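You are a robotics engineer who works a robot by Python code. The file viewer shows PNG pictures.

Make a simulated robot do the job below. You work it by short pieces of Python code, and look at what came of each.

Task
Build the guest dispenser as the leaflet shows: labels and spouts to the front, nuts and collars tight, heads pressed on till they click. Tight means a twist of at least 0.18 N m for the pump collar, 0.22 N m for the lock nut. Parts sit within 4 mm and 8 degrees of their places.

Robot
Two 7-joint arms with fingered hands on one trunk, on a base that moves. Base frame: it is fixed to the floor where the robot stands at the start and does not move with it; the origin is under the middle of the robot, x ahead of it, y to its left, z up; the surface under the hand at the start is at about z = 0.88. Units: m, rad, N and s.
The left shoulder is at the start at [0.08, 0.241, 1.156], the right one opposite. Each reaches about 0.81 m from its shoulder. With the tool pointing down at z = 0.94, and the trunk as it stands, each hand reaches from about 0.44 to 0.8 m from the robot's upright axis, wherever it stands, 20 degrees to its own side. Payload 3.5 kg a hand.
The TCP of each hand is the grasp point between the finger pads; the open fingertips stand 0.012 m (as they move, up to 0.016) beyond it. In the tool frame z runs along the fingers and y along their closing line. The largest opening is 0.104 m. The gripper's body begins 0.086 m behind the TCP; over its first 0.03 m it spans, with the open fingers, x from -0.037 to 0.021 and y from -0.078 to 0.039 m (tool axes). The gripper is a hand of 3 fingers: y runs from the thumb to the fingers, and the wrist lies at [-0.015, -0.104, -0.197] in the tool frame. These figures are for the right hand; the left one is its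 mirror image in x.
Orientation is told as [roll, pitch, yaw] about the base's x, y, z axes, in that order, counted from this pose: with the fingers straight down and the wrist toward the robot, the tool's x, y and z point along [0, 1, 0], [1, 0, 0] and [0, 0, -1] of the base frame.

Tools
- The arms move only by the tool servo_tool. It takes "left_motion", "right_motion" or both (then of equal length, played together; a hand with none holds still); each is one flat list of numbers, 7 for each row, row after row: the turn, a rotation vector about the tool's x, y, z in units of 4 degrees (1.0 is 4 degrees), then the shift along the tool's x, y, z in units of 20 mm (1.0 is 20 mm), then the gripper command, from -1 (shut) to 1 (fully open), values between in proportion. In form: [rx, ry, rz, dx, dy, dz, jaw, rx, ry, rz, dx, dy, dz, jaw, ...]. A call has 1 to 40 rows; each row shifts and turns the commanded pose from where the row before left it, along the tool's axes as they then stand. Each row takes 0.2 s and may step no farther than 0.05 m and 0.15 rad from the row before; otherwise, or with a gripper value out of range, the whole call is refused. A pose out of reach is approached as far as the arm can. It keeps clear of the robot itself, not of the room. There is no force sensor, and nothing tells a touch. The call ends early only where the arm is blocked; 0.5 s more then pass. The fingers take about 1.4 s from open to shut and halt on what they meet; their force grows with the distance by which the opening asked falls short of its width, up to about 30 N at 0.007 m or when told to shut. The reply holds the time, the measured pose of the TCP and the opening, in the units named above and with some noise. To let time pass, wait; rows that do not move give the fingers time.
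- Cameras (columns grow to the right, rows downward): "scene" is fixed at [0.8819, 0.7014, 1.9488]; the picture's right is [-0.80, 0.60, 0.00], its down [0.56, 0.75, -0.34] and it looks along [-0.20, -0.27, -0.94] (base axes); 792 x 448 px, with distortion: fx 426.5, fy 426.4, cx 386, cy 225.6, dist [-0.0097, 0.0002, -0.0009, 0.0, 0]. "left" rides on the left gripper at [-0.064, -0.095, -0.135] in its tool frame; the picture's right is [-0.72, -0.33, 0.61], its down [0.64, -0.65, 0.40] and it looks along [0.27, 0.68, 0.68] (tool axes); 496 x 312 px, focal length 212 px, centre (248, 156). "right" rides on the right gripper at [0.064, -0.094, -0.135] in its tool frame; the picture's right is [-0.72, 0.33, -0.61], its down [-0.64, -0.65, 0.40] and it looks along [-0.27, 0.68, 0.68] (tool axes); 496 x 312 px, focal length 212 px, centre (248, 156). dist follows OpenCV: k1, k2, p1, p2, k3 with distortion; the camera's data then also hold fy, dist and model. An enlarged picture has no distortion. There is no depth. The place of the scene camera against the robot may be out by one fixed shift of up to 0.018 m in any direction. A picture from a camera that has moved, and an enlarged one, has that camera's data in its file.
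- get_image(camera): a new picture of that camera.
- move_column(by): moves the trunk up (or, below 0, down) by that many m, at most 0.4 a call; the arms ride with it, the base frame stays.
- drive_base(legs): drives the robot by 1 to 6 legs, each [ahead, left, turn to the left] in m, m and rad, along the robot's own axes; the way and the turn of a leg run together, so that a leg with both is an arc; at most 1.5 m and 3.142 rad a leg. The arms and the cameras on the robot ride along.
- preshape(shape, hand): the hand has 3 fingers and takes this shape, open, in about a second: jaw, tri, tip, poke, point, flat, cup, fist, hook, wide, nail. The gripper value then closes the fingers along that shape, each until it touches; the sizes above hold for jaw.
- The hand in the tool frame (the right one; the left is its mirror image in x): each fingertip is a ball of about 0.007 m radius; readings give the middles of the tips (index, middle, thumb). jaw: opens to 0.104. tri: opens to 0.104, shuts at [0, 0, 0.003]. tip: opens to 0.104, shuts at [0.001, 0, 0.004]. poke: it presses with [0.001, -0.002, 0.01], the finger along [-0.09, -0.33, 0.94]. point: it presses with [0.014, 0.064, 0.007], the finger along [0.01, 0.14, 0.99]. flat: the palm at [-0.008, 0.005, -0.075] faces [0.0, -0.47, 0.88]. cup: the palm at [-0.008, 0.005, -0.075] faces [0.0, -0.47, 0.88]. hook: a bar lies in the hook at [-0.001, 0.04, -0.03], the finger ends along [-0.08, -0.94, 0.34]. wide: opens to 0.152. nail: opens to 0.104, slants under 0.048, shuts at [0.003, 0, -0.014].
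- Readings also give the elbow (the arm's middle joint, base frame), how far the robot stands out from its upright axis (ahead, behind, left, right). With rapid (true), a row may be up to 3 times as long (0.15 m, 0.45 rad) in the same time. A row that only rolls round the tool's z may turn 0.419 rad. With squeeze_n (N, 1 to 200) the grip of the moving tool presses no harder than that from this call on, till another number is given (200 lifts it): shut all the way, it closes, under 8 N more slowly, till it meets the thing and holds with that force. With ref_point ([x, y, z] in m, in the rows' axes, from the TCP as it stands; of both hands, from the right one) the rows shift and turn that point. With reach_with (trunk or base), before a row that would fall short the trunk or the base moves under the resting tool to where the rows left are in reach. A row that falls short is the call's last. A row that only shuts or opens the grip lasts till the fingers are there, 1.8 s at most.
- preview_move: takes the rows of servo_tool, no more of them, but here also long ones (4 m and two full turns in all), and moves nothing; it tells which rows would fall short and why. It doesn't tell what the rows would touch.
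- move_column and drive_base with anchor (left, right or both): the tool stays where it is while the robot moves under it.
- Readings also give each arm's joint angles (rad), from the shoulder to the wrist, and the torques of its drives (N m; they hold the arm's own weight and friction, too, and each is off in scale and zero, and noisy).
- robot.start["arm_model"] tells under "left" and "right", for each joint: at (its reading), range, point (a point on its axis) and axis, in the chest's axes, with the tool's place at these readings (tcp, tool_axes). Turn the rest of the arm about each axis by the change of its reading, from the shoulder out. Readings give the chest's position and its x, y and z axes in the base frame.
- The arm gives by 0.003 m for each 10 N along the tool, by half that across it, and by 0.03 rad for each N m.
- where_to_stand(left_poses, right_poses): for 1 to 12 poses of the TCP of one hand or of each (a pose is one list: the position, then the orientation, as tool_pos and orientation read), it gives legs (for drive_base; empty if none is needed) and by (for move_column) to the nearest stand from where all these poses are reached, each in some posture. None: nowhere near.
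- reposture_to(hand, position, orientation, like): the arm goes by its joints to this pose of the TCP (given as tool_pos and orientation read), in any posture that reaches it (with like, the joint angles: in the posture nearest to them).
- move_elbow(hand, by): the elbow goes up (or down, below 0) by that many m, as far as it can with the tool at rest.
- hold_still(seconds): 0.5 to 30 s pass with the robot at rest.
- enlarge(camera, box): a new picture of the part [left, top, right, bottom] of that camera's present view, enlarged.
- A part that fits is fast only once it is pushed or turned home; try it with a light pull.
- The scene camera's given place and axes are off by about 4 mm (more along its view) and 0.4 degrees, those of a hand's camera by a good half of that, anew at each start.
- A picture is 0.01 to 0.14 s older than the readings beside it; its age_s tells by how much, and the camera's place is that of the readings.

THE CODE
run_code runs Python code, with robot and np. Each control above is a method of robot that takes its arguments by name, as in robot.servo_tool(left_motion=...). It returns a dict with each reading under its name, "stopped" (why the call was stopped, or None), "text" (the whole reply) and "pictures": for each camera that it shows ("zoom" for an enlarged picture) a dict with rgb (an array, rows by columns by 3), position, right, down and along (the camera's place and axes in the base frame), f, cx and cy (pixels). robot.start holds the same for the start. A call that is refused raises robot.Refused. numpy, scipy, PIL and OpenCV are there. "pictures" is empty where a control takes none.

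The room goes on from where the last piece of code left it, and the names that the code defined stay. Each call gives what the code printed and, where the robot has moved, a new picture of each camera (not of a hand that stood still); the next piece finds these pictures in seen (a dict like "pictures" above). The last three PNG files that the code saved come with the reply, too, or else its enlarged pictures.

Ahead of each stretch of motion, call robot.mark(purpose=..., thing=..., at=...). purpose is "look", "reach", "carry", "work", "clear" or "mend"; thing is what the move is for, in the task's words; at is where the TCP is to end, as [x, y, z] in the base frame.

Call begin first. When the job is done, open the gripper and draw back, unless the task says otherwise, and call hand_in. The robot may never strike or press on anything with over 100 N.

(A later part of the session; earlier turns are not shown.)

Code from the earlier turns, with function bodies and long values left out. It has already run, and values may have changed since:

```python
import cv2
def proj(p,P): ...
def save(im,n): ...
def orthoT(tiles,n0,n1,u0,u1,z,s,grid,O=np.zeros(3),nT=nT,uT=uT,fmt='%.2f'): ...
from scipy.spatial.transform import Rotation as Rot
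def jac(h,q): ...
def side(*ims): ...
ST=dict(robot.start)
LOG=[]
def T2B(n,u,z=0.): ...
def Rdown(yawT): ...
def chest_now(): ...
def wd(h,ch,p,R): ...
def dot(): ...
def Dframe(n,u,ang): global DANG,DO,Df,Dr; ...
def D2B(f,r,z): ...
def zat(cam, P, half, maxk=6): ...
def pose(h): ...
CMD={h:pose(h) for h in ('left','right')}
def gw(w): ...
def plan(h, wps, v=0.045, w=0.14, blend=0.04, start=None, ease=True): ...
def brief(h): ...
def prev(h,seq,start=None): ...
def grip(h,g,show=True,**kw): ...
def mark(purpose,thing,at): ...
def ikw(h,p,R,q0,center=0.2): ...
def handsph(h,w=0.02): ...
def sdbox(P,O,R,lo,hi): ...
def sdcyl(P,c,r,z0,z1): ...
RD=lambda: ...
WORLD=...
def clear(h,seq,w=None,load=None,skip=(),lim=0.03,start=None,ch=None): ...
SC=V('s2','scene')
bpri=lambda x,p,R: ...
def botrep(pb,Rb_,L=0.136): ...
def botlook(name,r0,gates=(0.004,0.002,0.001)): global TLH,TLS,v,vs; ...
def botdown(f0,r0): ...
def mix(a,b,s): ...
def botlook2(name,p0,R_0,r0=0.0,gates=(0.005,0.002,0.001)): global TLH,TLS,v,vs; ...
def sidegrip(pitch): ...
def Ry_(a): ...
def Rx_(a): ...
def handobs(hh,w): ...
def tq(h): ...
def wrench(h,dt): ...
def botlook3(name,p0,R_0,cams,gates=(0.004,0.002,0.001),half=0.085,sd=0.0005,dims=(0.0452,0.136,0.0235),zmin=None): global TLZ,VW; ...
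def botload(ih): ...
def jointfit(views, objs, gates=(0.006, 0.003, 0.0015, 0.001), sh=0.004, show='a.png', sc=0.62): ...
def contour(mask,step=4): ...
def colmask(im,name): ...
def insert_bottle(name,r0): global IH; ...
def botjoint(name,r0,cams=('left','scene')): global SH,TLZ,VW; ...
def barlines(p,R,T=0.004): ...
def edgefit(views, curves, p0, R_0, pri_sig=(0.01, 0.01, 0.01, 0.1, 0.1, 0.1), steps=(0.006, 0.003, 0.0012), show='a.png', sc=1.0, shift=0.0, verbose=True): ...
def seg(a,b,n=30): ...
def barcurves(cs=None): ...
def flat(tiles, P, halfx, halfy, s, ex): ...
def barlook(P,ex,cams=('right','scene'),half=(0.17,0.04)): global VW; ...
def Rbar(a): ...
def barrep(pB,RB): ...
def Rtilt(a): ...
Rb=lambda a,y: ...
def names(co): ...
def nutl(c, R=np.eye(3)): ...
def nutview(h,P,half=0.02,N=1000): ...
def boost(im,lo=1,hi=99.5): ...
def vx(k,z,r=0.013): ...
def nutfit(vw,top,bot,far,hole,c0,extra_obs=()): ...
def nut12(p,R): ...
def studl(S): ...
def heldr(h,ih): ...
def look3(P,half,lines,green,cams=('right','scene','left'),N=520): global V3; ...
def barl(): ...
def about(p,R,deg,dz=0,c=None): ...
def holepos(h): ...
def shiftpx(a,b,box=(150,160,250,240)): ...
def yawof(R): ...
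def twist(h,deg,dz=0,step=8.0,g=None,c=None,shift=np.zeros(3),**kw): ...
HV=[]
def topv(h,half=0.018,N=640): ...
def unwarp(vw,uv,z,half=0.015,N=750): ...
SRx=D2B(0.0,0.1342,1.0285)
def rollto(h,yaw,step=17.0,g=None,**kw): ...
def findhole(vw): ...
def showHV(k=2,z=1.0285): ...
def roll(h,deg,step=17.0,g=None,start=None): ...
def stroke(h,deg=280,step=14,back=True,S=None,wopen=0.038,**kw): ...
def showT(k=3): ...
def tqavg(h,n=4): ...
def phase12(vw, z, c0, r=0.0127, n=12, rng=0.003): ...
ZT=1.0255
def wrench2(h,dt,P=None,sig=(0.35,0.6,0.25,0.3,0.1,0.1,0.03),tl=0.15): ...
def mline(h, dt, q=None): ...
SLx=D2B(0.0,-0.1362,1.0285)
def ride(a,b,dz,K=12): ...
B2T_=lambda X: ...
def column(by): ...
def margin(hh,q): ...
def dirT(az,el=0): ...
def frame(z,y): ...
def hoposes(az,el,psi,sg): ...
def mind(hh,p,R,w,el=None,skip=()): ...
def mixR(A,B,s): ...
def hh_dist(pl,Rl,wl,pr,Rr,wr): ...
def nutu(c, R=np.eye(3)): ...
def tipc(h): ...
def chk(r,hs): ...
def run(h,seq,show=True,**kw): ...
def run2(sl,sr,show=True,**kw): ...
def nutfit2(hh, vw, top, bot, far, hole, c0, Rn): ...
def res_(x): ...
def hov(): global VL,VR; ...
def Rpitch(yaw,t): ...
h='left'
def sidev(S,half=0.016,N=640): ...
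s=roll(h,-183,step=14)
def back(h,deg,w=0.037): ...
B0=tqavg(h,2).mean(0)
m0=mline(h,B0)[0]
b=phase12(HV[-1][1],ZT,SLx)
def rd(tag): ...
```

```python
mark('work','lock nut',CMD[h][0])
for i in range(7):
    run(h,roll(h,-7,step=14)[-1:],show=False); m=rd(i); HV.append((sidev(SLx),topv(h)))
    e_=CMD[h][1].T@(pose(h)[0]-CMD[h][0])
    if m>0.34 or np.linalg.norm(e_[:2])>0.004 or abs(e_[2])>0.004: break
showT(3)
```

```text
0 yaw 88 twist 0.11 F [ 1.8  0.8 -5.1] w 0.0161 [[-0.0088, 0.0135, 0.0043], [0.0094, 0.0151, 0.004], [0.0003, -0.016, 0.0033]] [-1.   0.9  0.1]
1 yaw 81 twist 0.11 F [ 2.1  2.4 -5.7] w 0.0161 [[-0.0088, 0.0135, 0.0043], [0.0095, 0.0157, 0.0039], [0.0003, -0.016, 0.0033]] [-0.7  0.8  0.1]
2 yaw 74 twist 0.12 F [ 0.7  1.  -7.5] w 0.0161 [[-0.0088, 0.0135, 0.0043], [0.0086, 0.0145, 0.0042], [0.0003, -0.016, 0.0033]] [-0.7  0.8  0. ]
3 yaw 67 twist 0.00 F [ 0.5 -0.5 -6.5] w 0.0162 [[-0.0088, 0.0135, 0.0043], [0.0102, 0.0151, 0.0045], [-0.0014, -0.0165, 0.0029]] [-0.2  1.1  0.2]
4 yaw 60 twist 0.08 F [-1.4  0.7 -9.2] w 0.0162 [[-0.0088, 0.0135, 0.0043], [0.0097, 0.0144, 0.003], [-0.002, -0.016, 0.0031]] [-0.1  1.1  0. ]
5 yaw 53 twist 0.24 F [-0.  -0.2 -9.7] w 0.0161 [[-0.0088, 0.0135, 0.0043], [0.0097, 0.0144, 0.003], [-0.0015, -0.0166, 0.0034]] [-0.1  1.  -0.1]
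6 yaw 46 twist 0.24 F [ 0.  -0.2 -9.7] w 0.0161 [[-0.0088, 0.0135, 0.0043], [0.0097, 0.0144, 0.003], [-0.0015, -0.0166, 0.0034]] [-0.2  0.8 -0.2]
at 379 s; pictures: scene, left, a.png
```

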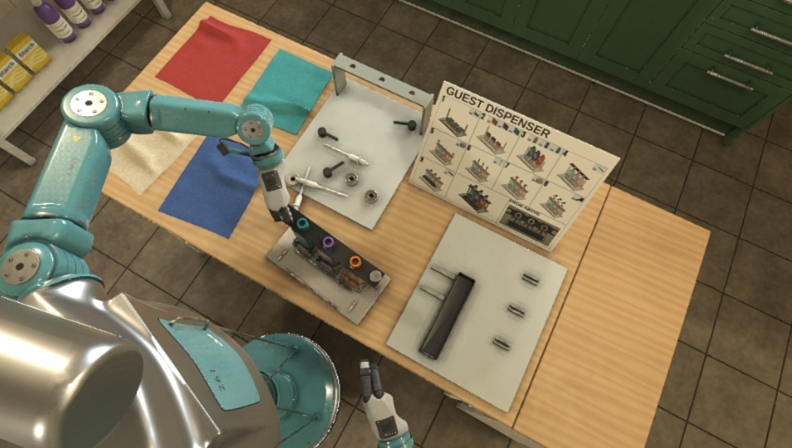

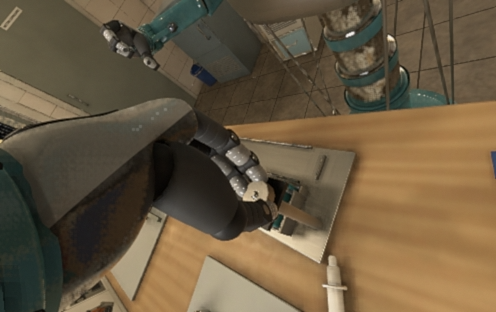

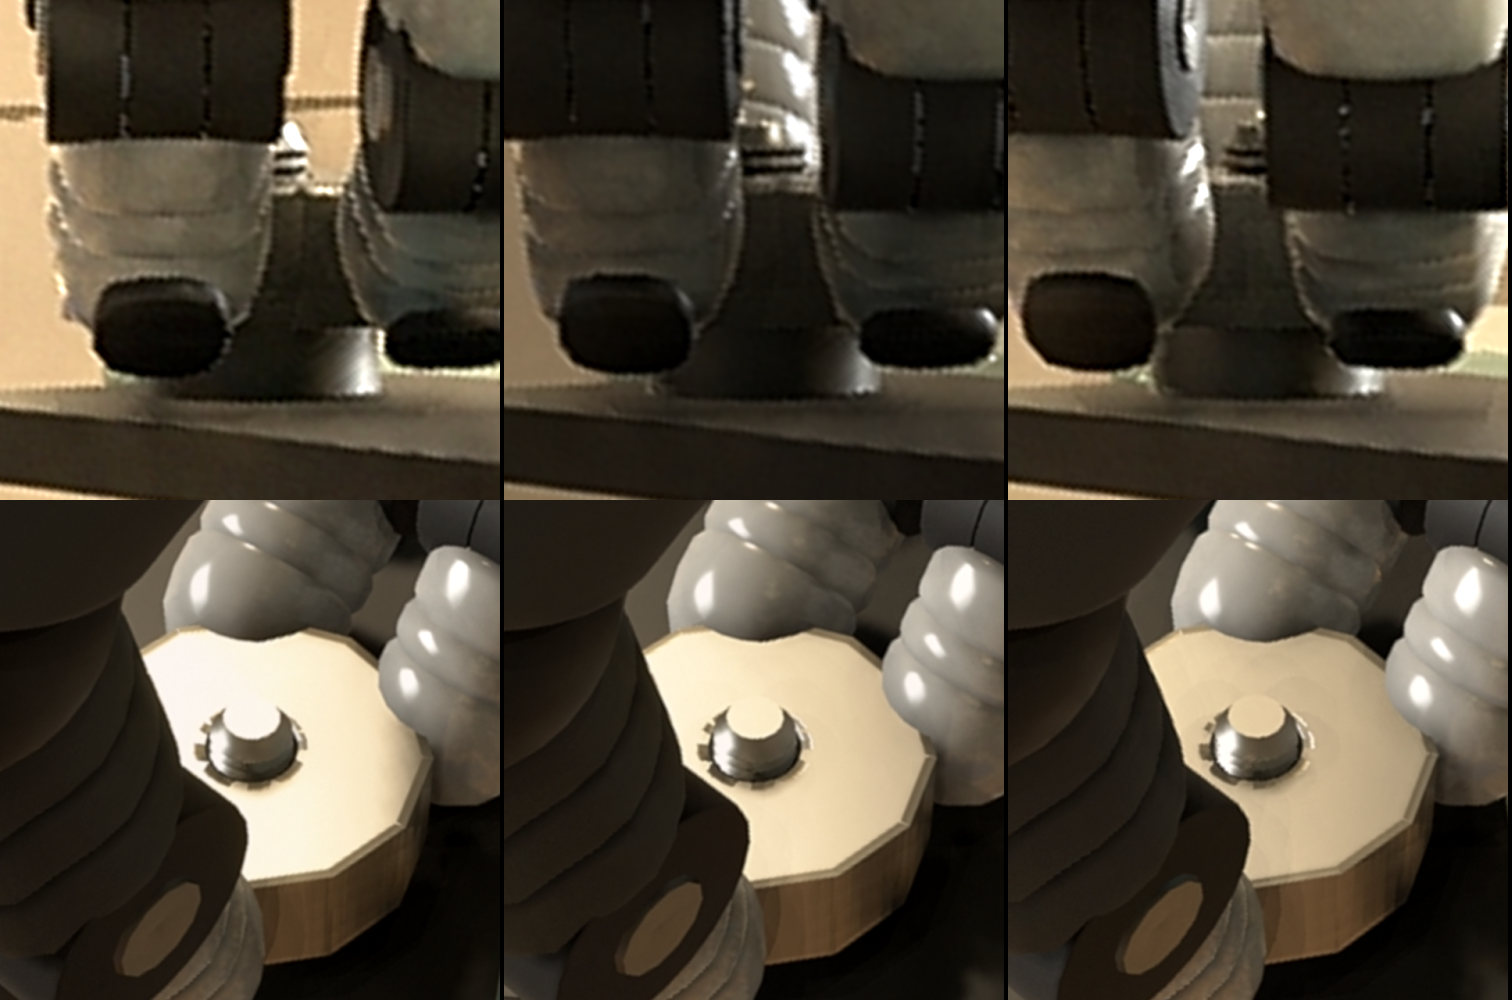

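```python
mark('work','lock nut',CMD[h][0]); MS=[]
for i in range(6):
    run(h,roll(h,-7,step=14)[-1:],show=False); m=rd(i); HV.append((sidev(SLx),topv(h))); MS.append(m)
    e_=CMD[h][1].T@(pose(h)[0]-CMD[h][0])
    if np.mean(MS[-2:])>0.40 or np.linalg.norm(e_[:2])>0.004 or abs(e_[2])>0.004: break
n_=len(MS)+1
save(np.vstack([side(*[cv2.resize(boost(x[j]['rgb'])[100:,100:],(390,390),interpolation=cv2.INTER_AREA) for x in [HV[-n_],HV[-(n_+1)//2-1],HV[-2],HV[-1]]]) for j in (0,1)]),'a.png')
```

```text
0 yaw 39 twist 0.22 F [-0.6 -0.5 -7.6] w 0.016 [[-0.0078, 0.0139, 0.0047], [0.0097, 0.0144, 0.003], [-0.0015, -0.0166, 0.0034]] [-0.5  1.7 -0.6]
1 yaw 32 twist 0.19 F [ 0.7 -1.6 -7.3] w 0.016 [[-0.0078, 0.0139, 0.0047], [0.0097, 0.0144, 0.003], [-0.0023, -0.0168, 0.0028]] [-0.5  1.8 -0.6]
2 yaw 25 twist 0.32 F [ 1.7 -4.2 -9.5] w 0.0159 [[-0.0085, 0.0119, 0.0025], [0.0103, 0.0149, 0.0031], [-0.0023, -0.0159, 0.0033]] [-2.   1.   0.5]
3 yaw 18 twist 0.10 F [-2.  -2.4 -9.4] w 0.0158 [[-0.0089, 0.0129, 0.0032], [0.0091, 0.0161, 0.0033], [0.0067, -0.0158, 0.0021]] [-0.   0.2 -0.6]
4 yaw 11 twist -0.01 F [-2.8  0.7 -9.5] w 0.0157 [[-0.0091, 0.0133, 0.0041], [0.0092, 0.0145, 0.0027], [0.0034, -0.017, 0.0026]] [ 1.8 -0.6  0. ]
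5 yaw 4 twist 0.11 F [-2.9  2.1 -7.4] w 0.0158 [[-0.009, 0.0152, 0.0035], [0.009, 0.013, 0.0035], [0.0013, -0.0171, 0.0023]] [ 1.3 -0.4  0.3]
at 384 s; pictures: scene, left, a.png
```

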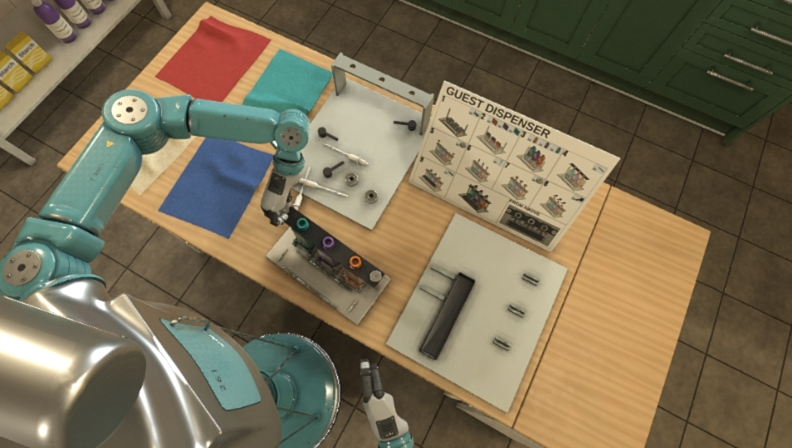

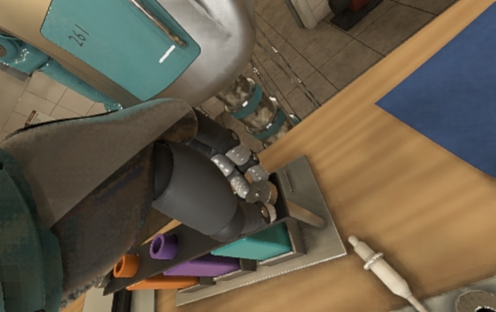

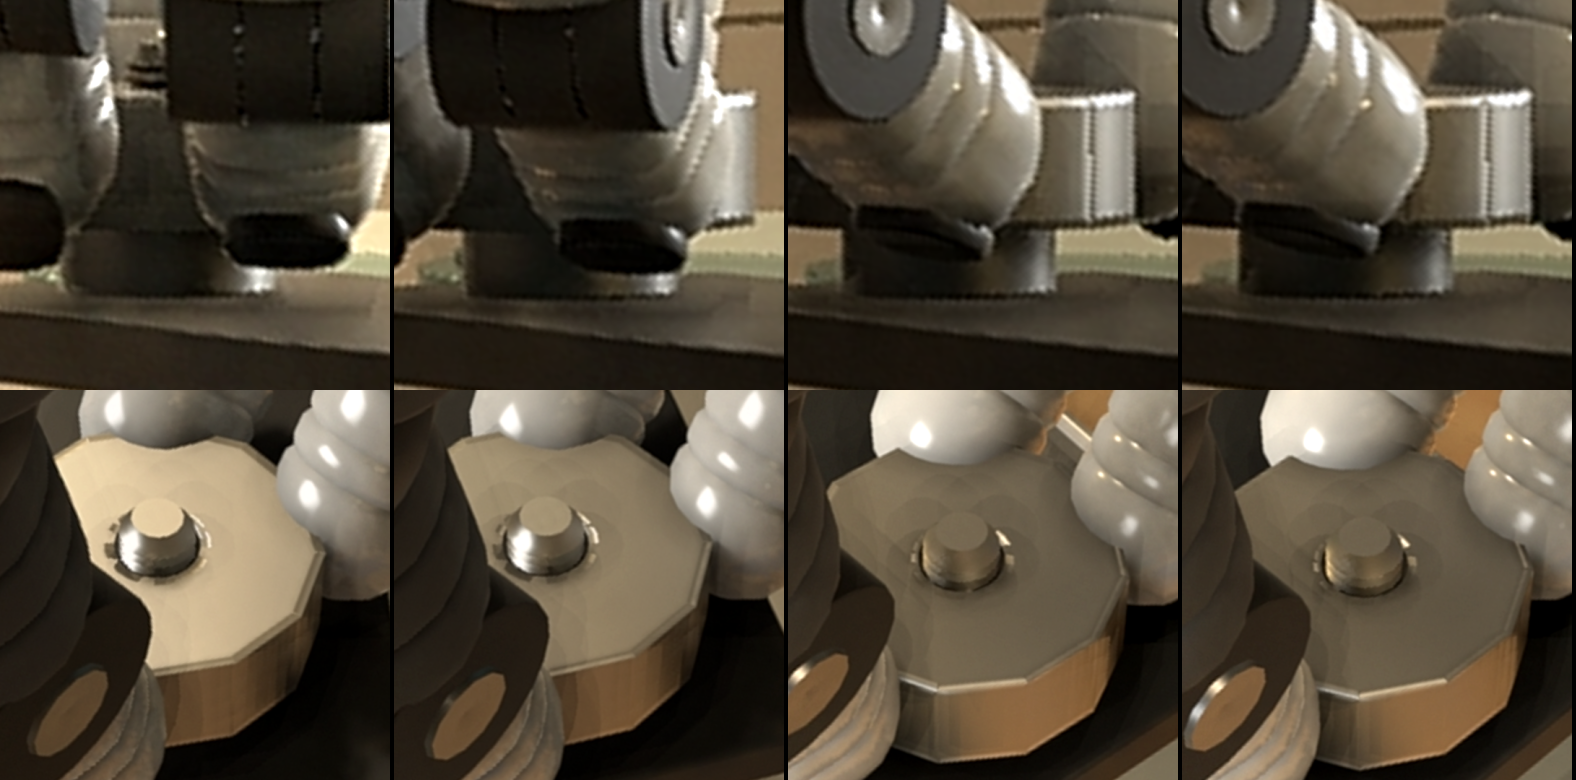

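```python
mark('clear','lock nut',CMD[h][0])
run(h,[(*CMD[h],gw(0.036))]); B1=tqavg(h,4); print(B1,[round(mline(h,x)[0],3) for x in B1],m0)
HV.append((sidev(SLx),topv(h))); print(phase12(HV[-1][1],ZT,SLx)[:2])
# gravity model of the wrist joints from all free-hand readings
def wristrows(hh,L):
    q=np.array(L[hh+'_joint angles']); Rc=np.array(L['chest axes']).T; p,R,J,_=jac(hh,q); g=Rc.T@np.array([0,0,-9.81]); rows=[]
    for j in (4,5,6):
        # torque for unit mass at TCP, and first moments along the tool axes
        rows.append([-(J[:3,j]@g)]+[-(np.cross(J[3:,j],R[:,k])@g) for k in range(3)])
    return np.array(rows)
for hh in ('left','right'):
    D=[L for L in LOG if hh+'_joint torques' in L and 'chest axes' in L and L[hh+'_grip_width']>0.031 and L[hh+'_shape'] in('tri','jaw') ]
    uq={}
    for L in D: uq.setdefault(tuple(np.round(L[hh+'_joint angles'],1)),[]).append(L)
    A=np.array([wristrows(hh,v[0]) for v in uq.values()]); Y=np.array([np.mean([x[hh+'_joint torques'][4:] for x in v],0) for v in uq.values()])
    print(hh,len(D),len(uq))
    CO=[]
    for j in range(3):
        X=np.c_[A[:,j],np.ones(len(A))]; w_=np.ones(len(A))
        for it in range(8):
            c=np.linalg.solve((X*w_[:,None]).T@X+1e-5*np.eye(5),(X*w_[:,None]).T@Y[:,j]); r_=Y[:,j]-X@c; w_=1/(1+(r_/0.06)**2)
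        print(j+5,c.round(3),'mad',np.median(np.abs(r_)).round(3)); CO.append(c)
    globals()['GM'+hh]=np.array(CO)
def twistL(hh,L):
    pred=(np.c_[wristrows(hh,L),np.ones(3)]*globals()['GM'+hh]).sum(1); d=np.r_[np.zeros(4),np.array(L[hh+'_joint torques'][4:])-pred]
    return mline(hh,d,np.array(L[hh+'_joint angles']))[0]
print([(L['time_s'],round(twistL('left',L),2)) for L in LOG if L['time_s']>368])
print([(L['time_s'],round(twistL('right',L),2)) for L in LOG if 238<L['time_s']<282])
dot()
```

```text
t 385.5 left T [ 0.8625 -0.1275  1.0224] D [-0.0011 -0.1359  1.0224] oriT [ 0.1 -0.3  3.9] w 0.0353 | err mm [-0.7  1.1 -0.4] deg [ 0.19 -0.22 -0.08] 
   q [1.614, 0.642, -1.772, 1.407, 2.18, -1.63, -2.023] tq [12.44, -0.33, 7.19, -0.67, 0.71, -0.21, 0.0] el [ 0.91 -0.35  1.28] chest z 1.2923 stopped: None
[[12.44 -0.33  7.19 -0.67  0.71 -0.21  0.  ]
 [12.97  0.57  7.11 -0.4   0.79 -0.26  0.06]
 [12.94  0.5   7.06 -0.45  0.77 -0.25  0.03]
 [12.83  0.32  7.13 -0.33  0.78 -0.23  0.05]] [0.034, -0.024, 0.008, -0.019] 0.07080901595637833
(np.float64(30.440806563314187), np.float64(1.0))
left 165 27
5 [ 0.664  0.003  0.012 -0.021  0.075] mad 0.033
6 [-0.387 -0.007  0.082  0.124 -0.024] mad 0.039
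7 [-0.    -0.017  0.007 -0.006 -0.086] mad 0.022
right 65 25
5 [ 0.516 -0.001 -0.014 -0.055 -0.051] mad 0.02
6 [-0.064  0.008  0.073  0.103  0.037] mad 0.025
7 [ 0.     0.019  0.004 -0.003 -0.119] mad 0.019
[(368.6, 0.05), (369.1, 0.01), (370.6, 0.02), (371.6, 0.07), (372.5, -0.0), (373.4, 0.04), (374.1, 0.06), (375.0, 0.04), (375.5, 0.09), (376.1, 0.08), (376.7, 0.09), (377.4, -0.02), (378.4, 0.07), (379.0, 0.23), (379.5, 0.24), (380.1, 0.23), (380.8, 0.2), (381.5, 0.34), (382.3, 0.14), (383.0, 0.03), (383.6, 0.16), (385.5, 0.01), (386.0, -0.04), (386.5, -0.01), (387.0, -0.04)]
[(238.5, -0.06), (239.6, 0.03), (240.7, 0.04), (241.9, 0.02), (243.2, -0.05), (246.2, 0.02), (247.5, -0.08), (249.2, 0.08), (250.1, 0.03), (251.2, 0.1), (252.8, 0.11), (254.1, -0.02), (254.8, 0.02), (255.3, -0.03), (256.0, 0.06), (257.3, -0.02), (258.3, 0.12), (259.4, 0.23), (260.4, 0.24), (260.9, 0.18), (261.4, 0.23), (261.9, 0.22), (263.2, -0.01), (263.8, -0.04), (264.3, -0.01), (264.8, -0.05), (266.4, -0.1), (268.3, -0.05), (269.6, 0.01), (270.1, -0.07), (271.6, -0.05), (272.1, -0.03), (272.6, 0.03), (274.9, -0.05), (275.4, 0.01), (276.1, 0.13), (276.6, 0.17), (277.4, 0.17), (277.9, 0.18), (278.6, 0.16), (279.1, 0.09), (280.7, -0.01), (281.2, -0.02)]
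at 387 s; pictures: scene, left, dot.png
```

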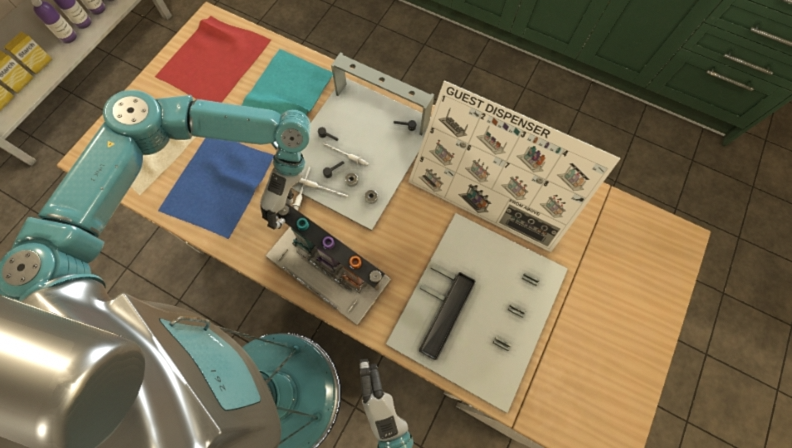

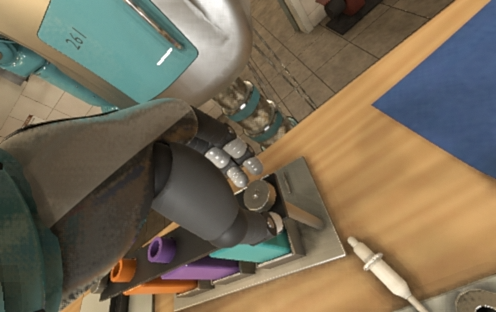

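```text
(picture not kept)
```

```python
WORLD['nutL']=lambda P: sdcyl(P,SLx,0.013,1.011,1.0285)
def handcloud(hh,w):
    p,R=CMD[hh]; S=handsph(hh,w); C=p+S[:,:3]@R.T; r=S[:,3].copy()
    return lambda P:(np.linalg.norm(P[:,None]-C[None],axis=2)-r).min(1)
WORLD['righthand']=handcloud('right',0.05)
pa,Ra=CMD[h]; pt=SRx.copy(); pt[2]=1.0228
s=plan(h,[(pa+[0,0,0.04],Rdown(12),gw(0.04),0.02),(D2B(0,0,1.075),Rdown(80),gw(0.04)),(pt+[0,0,0.035],Rdown(146),gw(0.04)),(pt,Rdown(150),gw(0.04),0.012)])
clear(h,s,lim=0.06); prev(h,s+roll(h,-70,start=s[-1][:2]))
mark('reach','lock nut',pt)
run(h,s)
HV.append((sidev(SRx),topv(h))); b=phase12(HV[-1][1],ZT,SRx,rng=0.004); print(b[:2],'nut in tool',(CMD[h][1].T@(b[2]-CMD[h][0])).round(4))
save(side(*[boost(x['rgb']) for x in HV[-1]]),'a.png')
```

```text
clear: {'postR': (14, 22, 'z0.00'), 'postL': (13, 1, 'z0.00'), 'botpurple': (33, 14, 'z0.00'), 'botorange': (24, 23, 'z0.00'), 'botteal': (22, 1, 'z0.00'), 'bar': (1, 23, 'z0.00'), 'nutR': (7, 23, 'z0.00'), 'nutL': (6, 1, 'z0.00'), 'righthand': (55, 23, 'z-0.14')} wrist dist 0.38..0.48 rows 23
29 rows: every row is in reach
left fingertips at the last pose, as now bent (base frame): [[0.763, 0.528, 1.019], [0.746, 0.523, 1.019], [0.767, 0.476, 1.02]]
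t 392.0 left T [0.9019 0.1393 1.0218] D [0.0029 0.1337 1.0218] oriT [-2.000e-01 -1.000e-01  1.497e+02] w 0.0395 | err mm [ 2.8 -0.8 -1. ] deg [ 0.24  0.09 -0.32] 
   q [1.866, 0.028, -2.042, 1.705, 1.019, -1.077, 1.742] tq [12.14, 1.2, 6.95, -1.46, -0.76, -0.03, 0.04] el [ 0.93 -0.17  1.35] chest z 1.2908 stopped: None
(np.float64(34.79442126603893), np.float64(15.0)) nut in tool [ 0.0006  0.0026 -0.0027]
at 392 s; pictures: scene, left, a.png
```

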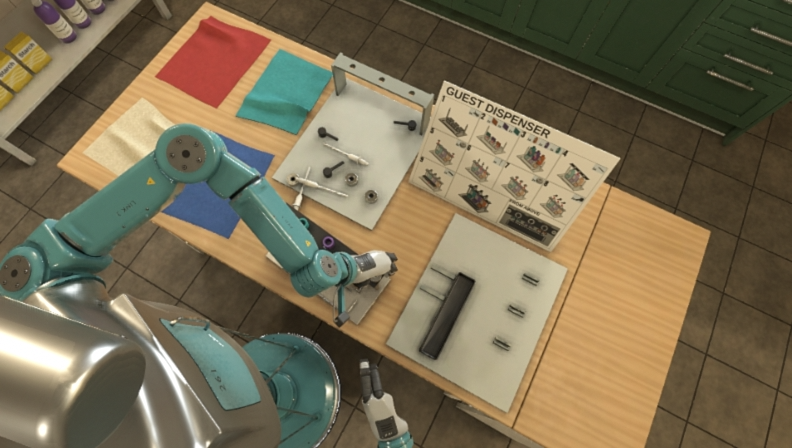

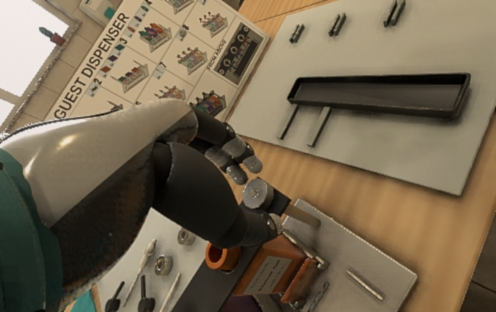

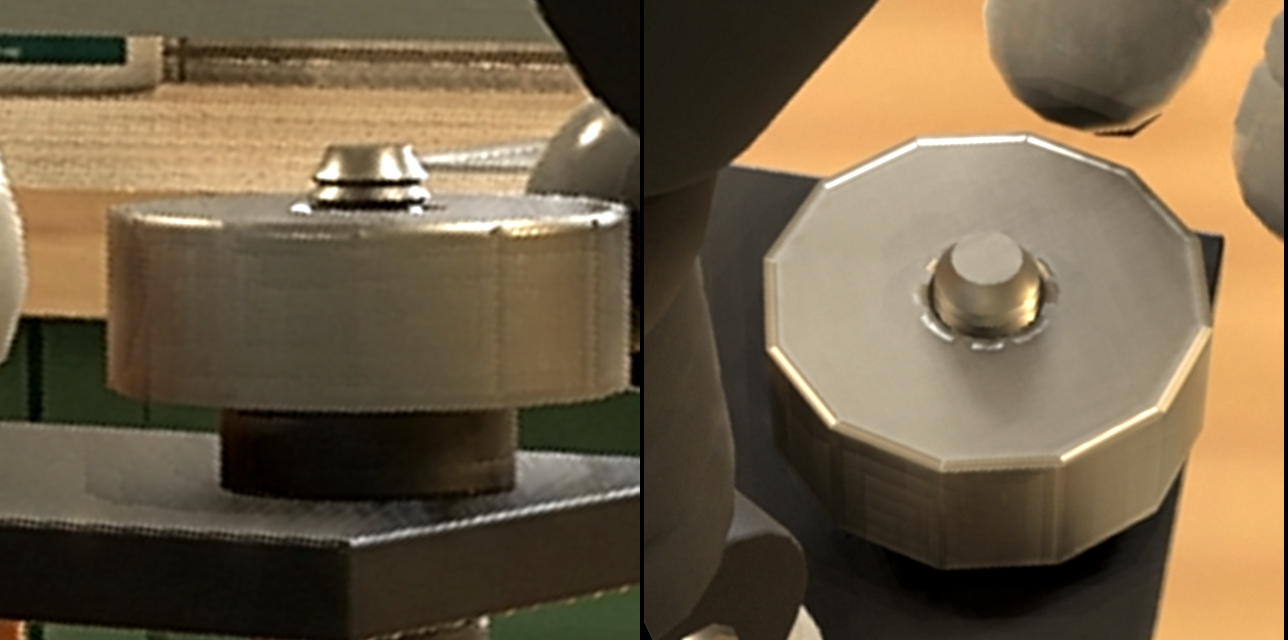

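```python
pa,Ra=CMD[h]; pn=pa+Ra@np.array([0.0005,0.0018,0])
mark('work','lock nut',pn); B0=tq(h)
run(h,[(pn,Ra,gw(0.031)),(pn,Ra,-1),(pn,Ra,-1)],squeeze_n=22,show=False)
def rd(tag):
    m=twistL(h,LOG[-1]); print(tag,'yaw',round(yawof(CMD[h][1])),'twist %.2f'%m,'F',wrench(h,tq(h)-B0)[0],'w',ST[h+'_grip_width'],ST[h+'_fingertips'],(CMD[h][1].T@(pose(h)[0]-CMD[h][0])*1000).round(1)); return m
rd('grip'); MS=[]; n0=len(HV)
for i in range(6):
    run(h,roll(h,-7,step=14)[-1:],show=False); m=rd(i); HV.append((sidev(SRx),topv(h))); MS.append(m)
    e_=CMD[h][1].T@(pose(h)[0]-pa)
    if np.mean(MS[-2:])>0.33 or np.linalg.norm(e_[:2])>0.007 or (max(MS)>0.25 and m<0.15): break
ims=HV[n0-1:]
save(np.vstack([side(*[cv2.resize(boost(x[j]['rgb'])[60:,60:],(225,225),interpolation=cv2.INTER_AREA) for x in ims]) for j in (0,1)]),'a.png')
```

```text
grip yaw 150 twist 0.02 F [ 1.5  1.8 -1.8] w 0.0175 [[-0.0088, 0.0143, 0.004], [0.0091, 0.0171, 0.0029], [-0.001, -0.0139, 0.0023]] [-1.5 -1.8 -0.4]
0 yaw 143 twist 0.12 F [ 1.2  3.5 -2.1] w 0.0169 [[-0.0088, 0.0143, 0.004], [0.0101, 0.016, 0.0034], [-0.0026, -0.0152, 0.0038]] [-1.  -1.9  0.1]
1 yaw 136 twist 0.16 F [-0.2  1.9 -4.2] w 0.0159 [[-0.0082, 0.0147, 0.004], [0.0098, 0.0152, 0.0033], [-0.0042, -0.0143, 0.0028]] [-0.8 -1.7 -0.4]
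2 yaw 129 twist 0.27 F [ 1.3  5.  -5.9] w 0.0154 [[-0.0092, 0.0118, 0.0034], [0.0097, 0.016, 0.0037], [-0.0035, -0.0146, 0.0031]] [-4.4 -0.9 -0.2]
3 yaw 122 twist 0.25 F [ 5.   3.2 -4.6] w 0.0153 [[-0.0092, 0.0118, 0.0034], [0.0087, 0.0164, 0.0028], [-0.0035, -0.0146, 0.0031]] [-4.4 -0.3 -0.1]
4 yaw 115 twist 0.28 F [ 9.7  6.9 -1.4] w 0.0148 [[-0.0082, 0.0083, 0.0017], [0.0079, 0.017, 0.0047], [-0.0003, -0.0138, 0.0032]] [-7.9 -0.7  0.1]
5 yaw 108 twist 0.19 F [ 8.1  4.9 -3.4] w 0.0144 [[-0.0073, 0.0062, 0.0018], [0.0097, 0.0182, 0.0041], [-0.0013, -0.011, 0.0025]] [-7.  -0.4 -0.3]
at 398 s; pictures: scene, left, a.png
```

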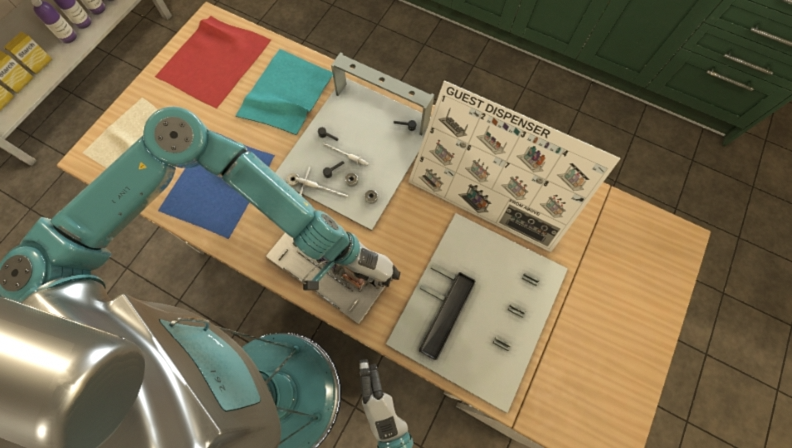

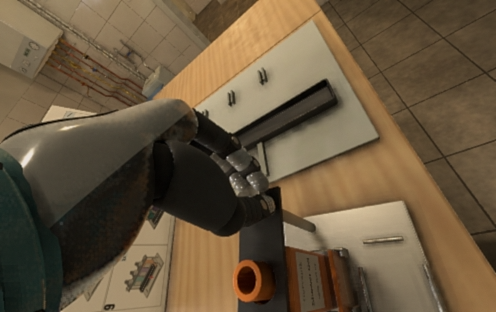

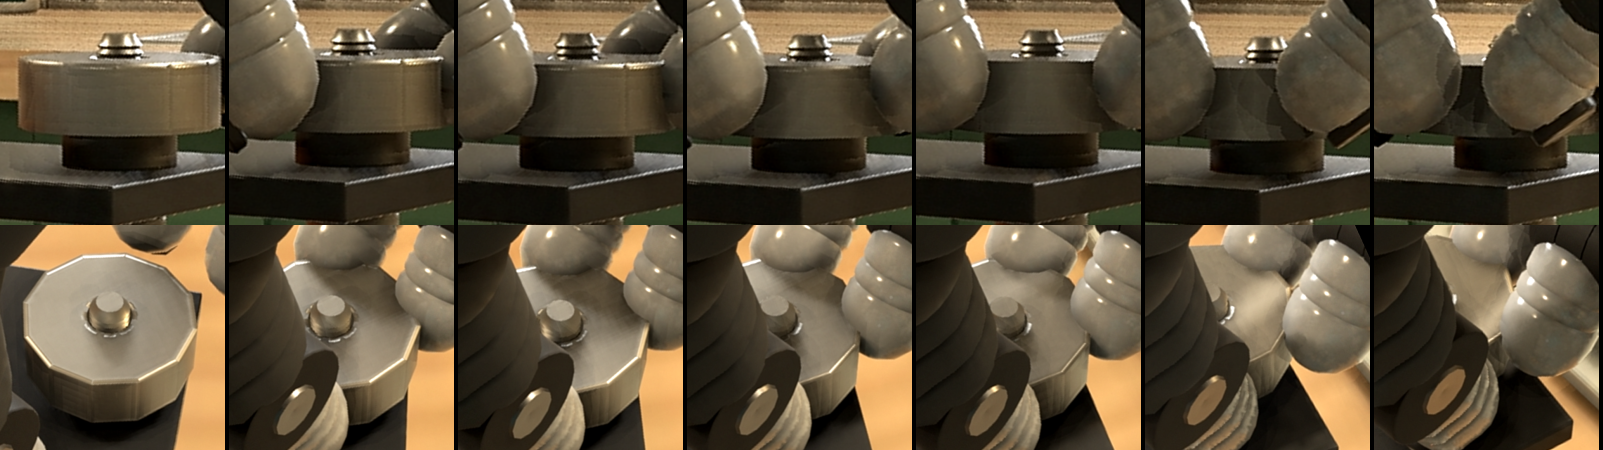

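```python
mark('clear','lock nut',CMD[h][0])
run(h,[(*CMD[h],gw(0.038))]); print('free',round(twistL(h,LOG[-1]),2)); tqavg(h,2); print('free',round(twistL(h,LOG[-1]),2))
HV.append((sidev(SRx),topv(h))); b=phase12(HV[-1][1],ZT,SRx,rng=0.004); print(b[:2])
a=HV[n0-1]; b0=phase12(a[1],ZT,SRx,rng=0.004)
def unw(vw,c,half=0.0145,N=640):
    g=np.linspace(-half,half,N); X,Y=np.meshgrid(g,g); P=c+X[...,None]*Dr+Y[...,None]*Df
    q=proj(vw,P.reshape(-1,3)).reshape(N,N,2).astype(np.float32); return boost(cv2.remap(vw['rgb'],q[...,0].copy(),q[...,1].copy(),cv2.INTER_CUBIC))
save(np.vstack([side(boost(a[0]['rgb']),boost(HV[-1][0]['rgb'])),side(unw(a[1],b0[2]),unw(HV[-1][1],b[2]))]),'a.png')
```

```text
t 399.5 left T [0.8984 0.1423 1.0233] D [-9.0000e-04  1.3620e-01  1.0233e+00] oriT [-1.000e-01  1.000e-01  1.077e+02] w 0.0376 | err mm [1.1 1.6 0.5] deg [-0.05 -0.12 -0.26] 
   q [1.824, 0.201, -2.028, 1.648, 1.258, -0.599, 0.764] tq [12.66, 0.49, 7.74, -1.03, -0.19, 0.26, 0.09] el [ 0.91 -0.22  1.33] chest z 1.2904 stopped: None
free -0.1
free -0.03
(np.float64(15.232943696168403), np.float64(5.0))
at 400 s; pictures: scene, left, a.png
```

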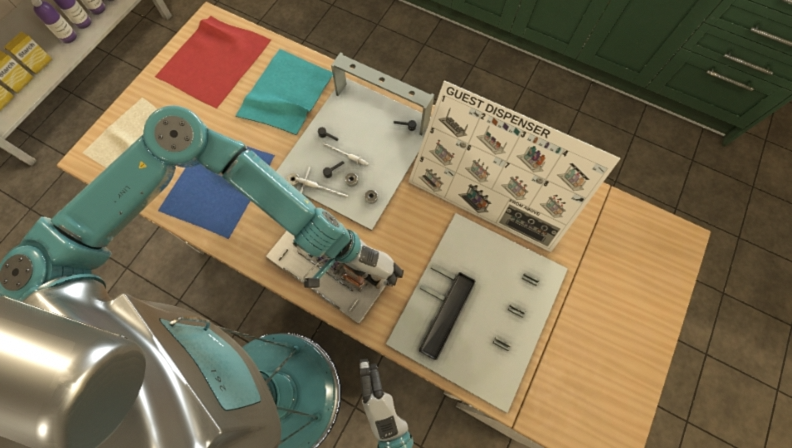

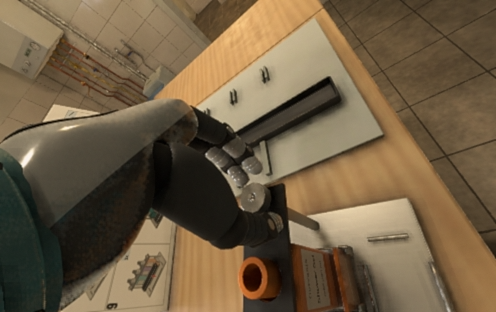

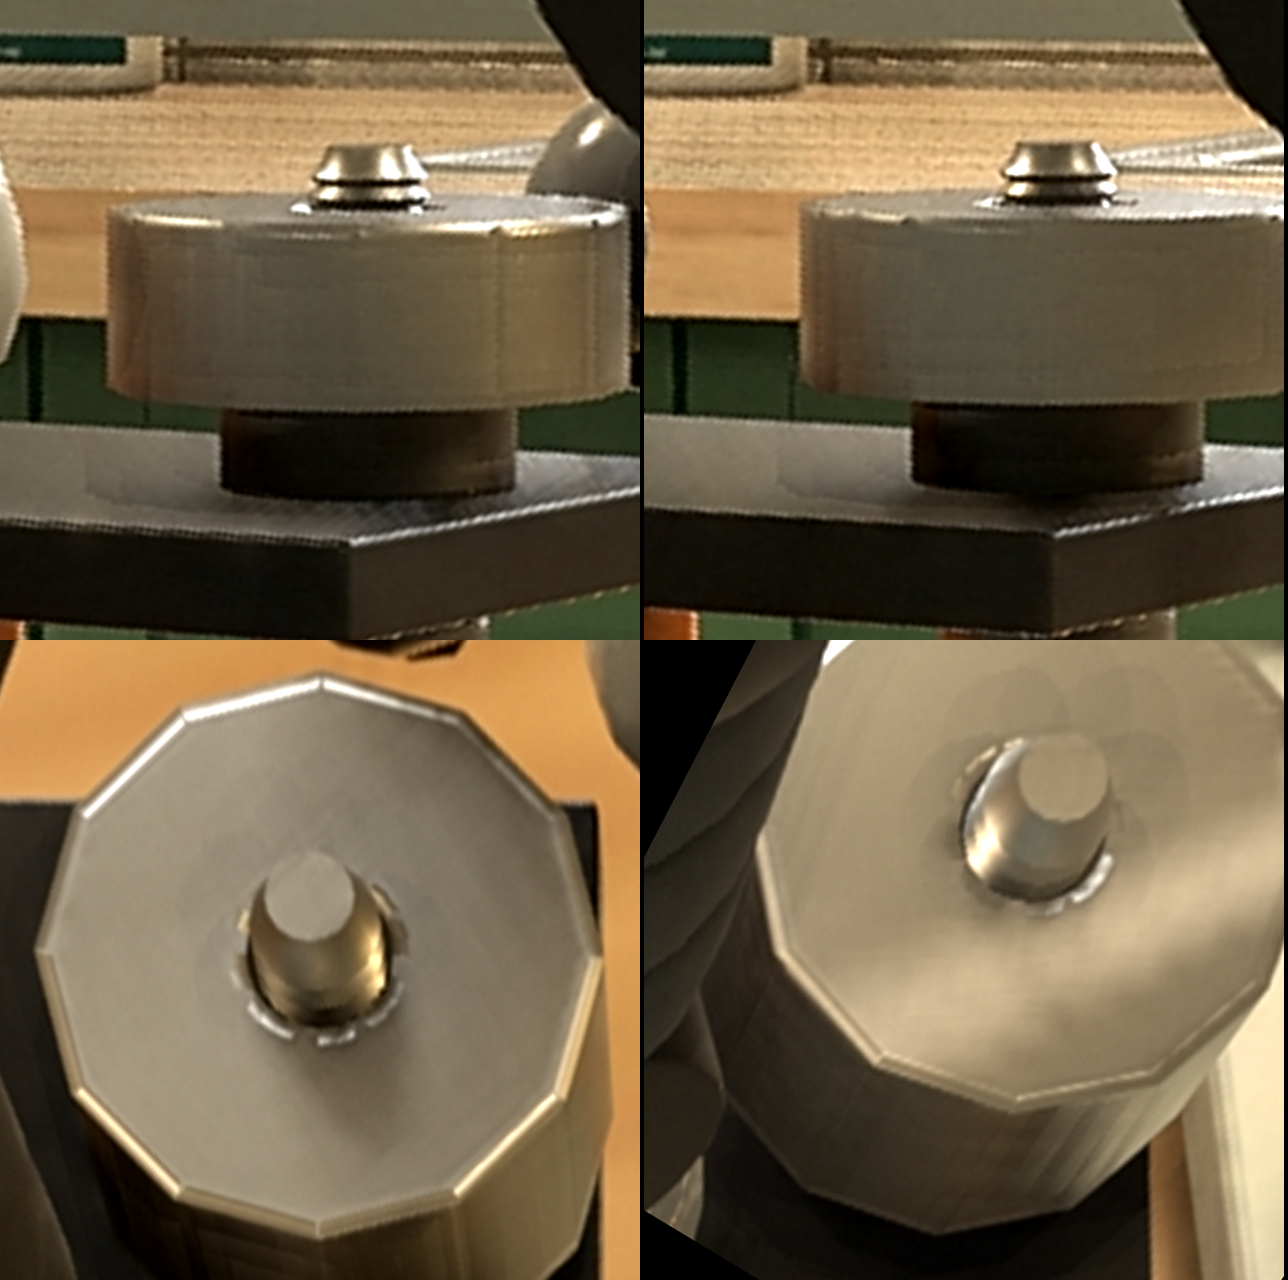

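```python
t=zat('scene',T2B(0.70,-0.11,0.90),0.17)
im=orthoT(t,0.55,0.86,-0.25,0.05,0.90,0.00025,0.02)
im2=orthoT(SC,0.78,0.90,-0.25,0.05,0.90,0.00025,0.02)
save(np.vstack([im2,im]),'a.png')
```

```text
at 400 s; pictures: a.png
```

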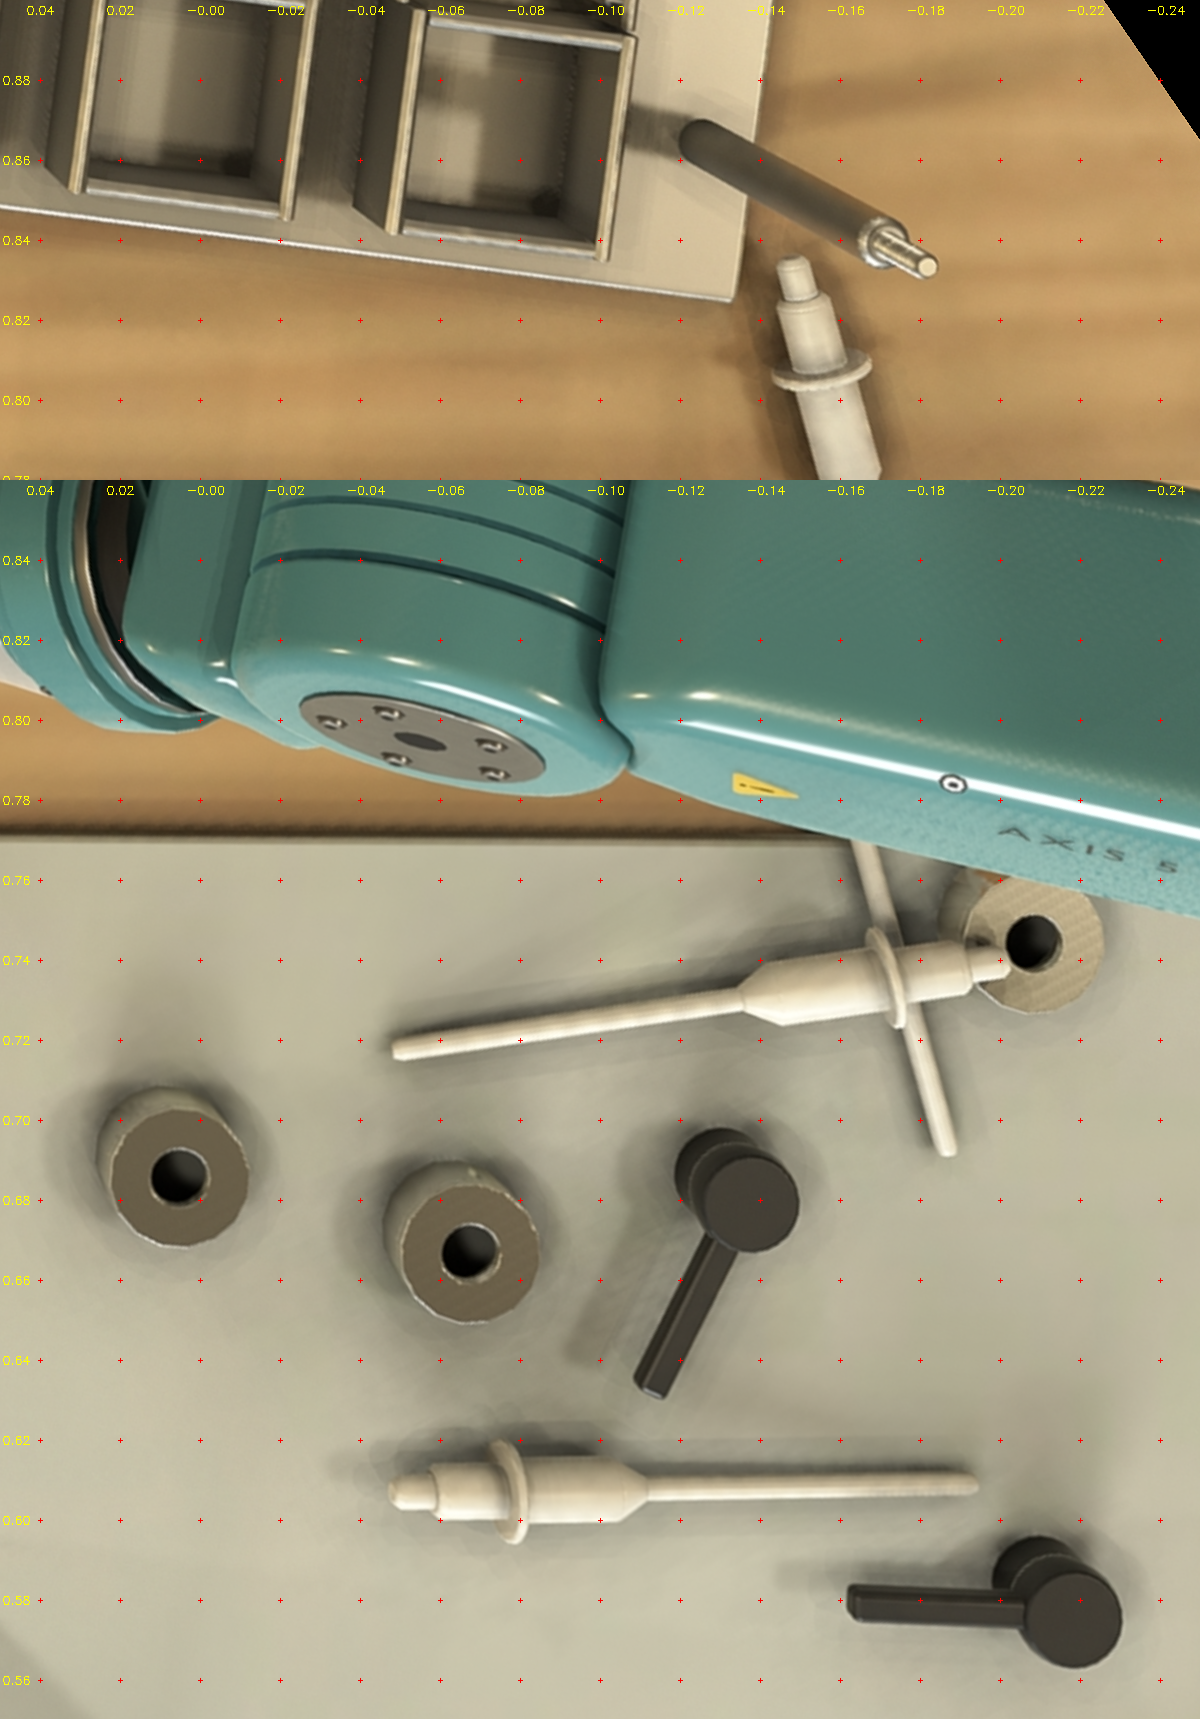

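```python
if 'handsph0' not in globals(): handsph0=handsph
SHP={'left':'tri','right':'nail'}
def handsph(h,w=0.02):
    if SHP[h] not in ('tip','nail'): return handsph0(h,w)
    t=w/2+0.007; S=[]
    def chain(pts,rs,n=3):
        for (a,ra),(b,rb) in zip(zip(pts,rs),zip(pts[1:],rs[1:])):
            for s in np.linspace(0,1,n+1): S.append(np.r_[np.array(a)+(np.array(b)-np.array(a))*s,ra+(rb-ra)*s])
    chain([(0.001,t,0.004),(0.003,0.017+0.8*t,-0.012),(0.008,0.028+0.55*t,-0.04),(0.010,0.028,-0.085)],[0.0075,0.009,0.011,0.013])
    chain([(-0.009,-0.004,-0.05),(-0.010,0.006,-0.036),(-0.013,0.028,-0.042),(-0.015,0.028,-0.085)],[0.0072,0.009,0.011,0.013])
    chain([(0,-t,0.003),(0,-0.014-0.75*t,-0.014),(0,-0.025-0.45*t,-0.045),(0,-0.044,-0.095)],[0.0075,0.010,0.014,0.022])
    chain([(-0.008,0.012,-0.095),(-0.012,-0.04,-0.12),(-0.015,-0.071,-0.153),(-0.015,-0.104,-0.197)],[0.029,0.036,0.042,0.055])
    chain([(0.066,-0.097,-0.14),(0.03,-0.1,-0.17)],[0.022,0.012])
    S=np.array(S)
    if h=='left': S[:,0]*=-1
    return S
def seg(a,b,r):
    a=np.array(a);b=np.array(b); d=b-a
    return lambda P: np.linalg.norm(P-a-np.clip((P-a)@d/(d@d),0,1)[:,None]*d,axis=1)-r
# pump model: s from the top along the axis
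PUMP=[(0,0.009,0.004),(0.009,0.025,0.007),(0.025,0.0275,0.012),(0.0275,0.052,0.007),(0.058,0.146,0.00275)]
def pumpsd(top,a):
    fs=[seg(top+a*(s0+min(r,(s1-s0)/2)),top+a*(s1-min(r,(s1-s0)/2)+1e-5),r) for s0,s1,r in PUMP if r<0.01]
    return lambda P: np.min([f(P) for f in fs],axis=0)
def unit(x): return x/np.linalg.norm(x)
PT={1:(T2B(0.608,-0.046,0.9025),T2B(0.6055,-0.196,0.892)),2:(T2B(0.743,-0.1975,0.911),T2B(0.7145,-0.051,0.892)),3:(T2B(0.834,-0.149,0.8965),T2B(0.690,-0.190,0.892))}
for k,(a,b) in PT.items(): print(k,np.linalg.norm(a-b).round(4)); WORLD['P%d'%k]=pumpsd(a,unit(b-a))
COL={1:T2B(0.6885,0.007,0.907),2:T2B(0.6694,-0.0653,0.907),3:T2B(0.747,-0.205,0.907)}
for k,c in COL.items(): WORLD['C%d'%k]=(lambda c:lambda P: sdcyl(P,c,0.017,0.886,0.907))(c)
HD={1:(T2B(0.684,-0.133,0.911),T2B(0.637,-0.108,0.906)),2:(T2B(0.581,-0.213,0.911),T2B(0.585,-0.157,0.906)),3:(T2B(0.439,0.002,0.911),T2B(0.458,-0.05,0.906))}
for k,(c,e) in HD.items(): WORLD['H%d'%k]=(lambda c,f:lambda P: np.minimum(sdcyl(P,c,0.0118,0.889,0.911),f(P)))(c,seg(c-[0,0,0.005],e,0.005))
for k in ('botpurple','botorange','botteal'): WORLD.pop(k)
NECK={'teal':-0.079,'purple':-0.001,'orange':0.077}
for k,r_ in NECK.items(): WORLD[k]=(lambda r_:lambda P: np.minimum(sdcyl(P,D2B(-0.001,r_,0),0.0123,1.0,1.0245),sdbox(P,D2B(0,r_,0),RD(),(-0.022,-0.022,0.89),(0.022,0.022,1.003))))(r_)
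SHP['left']='tip'
def pumpgrasp(k,sg,lean,rollq,s=0.016):
    top,tip=PT[k]; a=unit(tip-top); up=unit(np.array([0,0,1.])-a*a[2]); y=np.cross(up,a)*sg*-1   # x = sg*a when upright
    R=frame(-up,y); 
    R=Rot.from_rotvec(a*np.radians(rollq)*np.sign(np.cross(a,-R[:,2])@-y)).as_matrix()@R      # lean toward the thumb side
    R=Rot.from_rotvec(R[:,1]*np.radians(lean)*np.sign(np.cross(R[:,1],R[:,2])@a)).as_matrix()@R  # z turns toward the tip
    return top+a*s-R@np.array([-0.001,0,0.003]),R,a
for k,sg,opts in ((2,-1,[(20,0),(35,0),(45,0)]),(3,1,[(0,10),(-8,10),(-8,15),(0,18)]),(1,1,[(0,0),(0,15),(10,15),(20,15)])):
    for lean,rq in opts:
        p,R,a=pumpgrasp(k,sg,lean,rq); q,e,el=ikw('left',p,R,np.array([1.1,0.6,-1.1,1.4,1.0,-1.0,0.8]))
        S=handsph('left',0.028); P=p+S[:,:3]@R.T; d={kk:round(float((f(P)-S[:,3]).min()*1000)) for kk,f in WORLD.items() if kk!='P%d'%k}
        print(k,lean,rq,'a in tool',(R.T@a).round(2),'yaw',round(yawof(R)),'wd %.3f'%wd('left',chest_now(),p,R),q.round(1),{kk:v for kk,v in d.items() if v<25})
```

```text
1 0.1504
2 0.1505
3 0.1498
2 20 0 a in tool [-0.94  0.    0.34] yaw 191 wd 0.401 [ 0.6  0.9 -0.9  1.8  0.4 -1.2  1.5] {'table': 12, 'postL': 18, 'nutL': 19, 'P3': 5, 'C3': 5}
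2 35 0 a in tool [-0.82 -0.    0.57] yaw 191 wd 0.399 [ 0.4  0.9 -0.7  1.8  0.4 -0.9  1.5] {'table': 12, 'P3': 5, 'C3': 5}
2 45 0 a in tool [-0.71 -0.    0.71] yaw 191 wd 0.406 [ 0.3  0.9 -0.5  1.8  0.4 -0.7  1.5] {'table': 12, 'P3': 5, 'C3': 5}
3 0 10 a in tool [ 1. -0. -0.] yaw 106 wd 0.424 [ 0.6  1.  -0.9  1.7  1.6 -0.7 -0.7] {'table': -4, 'plate': 4, 'bar': 11}
3 -8 10 a in tool [ 0.99 -0.   -0.14] yaw 106 wd 0.450 [ 0.5  0.9 -0.7  1.6  1.7 -0.9 -0.8] {'table': -4, 'plate': 4, 'bar': 22}
3 -8 15 a in tool [ 0.99 -0.   -0.14] yaw 106 wd 0.453 [ 0.4  0.9 -0.6  1.6  1.8 -0.9 -0.9] {'table': -6, 'plate': 5, 'bar': 22}
3 0 18 a in tool [ 1. -0. -0.] yaw 106 wd 0.430 [ 0.4  1.  -0.7  1.7  1.8 -0.6 -1. ] {'table': -7, 'plate': 6, 'bar': 13}
1 0 0 a in tool [ 1. -0.  0.] yaw 179 wd 0.559 [ 1.1  0.3 -1.   0.8  0.5 -0.9  0.9] {'table': 4, 'C2': 9}
1 0 15 a in tool [ 1. -0.  0.] yaw 180 wd 0.531 [ 0.9  0.4 -1.   1.1  0.1 -0.9  1.2] {'table': -1, 'C2': 2}
1 10 15 a in tool [ 0.98 -0.    0.17] yaw 180 wd 0.543 [ 1.   0.3 -1.   0.9  0.  -1.   1.2] {'table': 0, 'C2': 2}
1 20 15 a in tool [0.94 0.   0.34] yaw 180 wd 0.561 [ 1.1  0.1 -1.1  0.8 -0.1 -1.1  1.1] {'table': 0, 'C2': 3}
at 400 s; pictures: none, as the robot has not moved
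```

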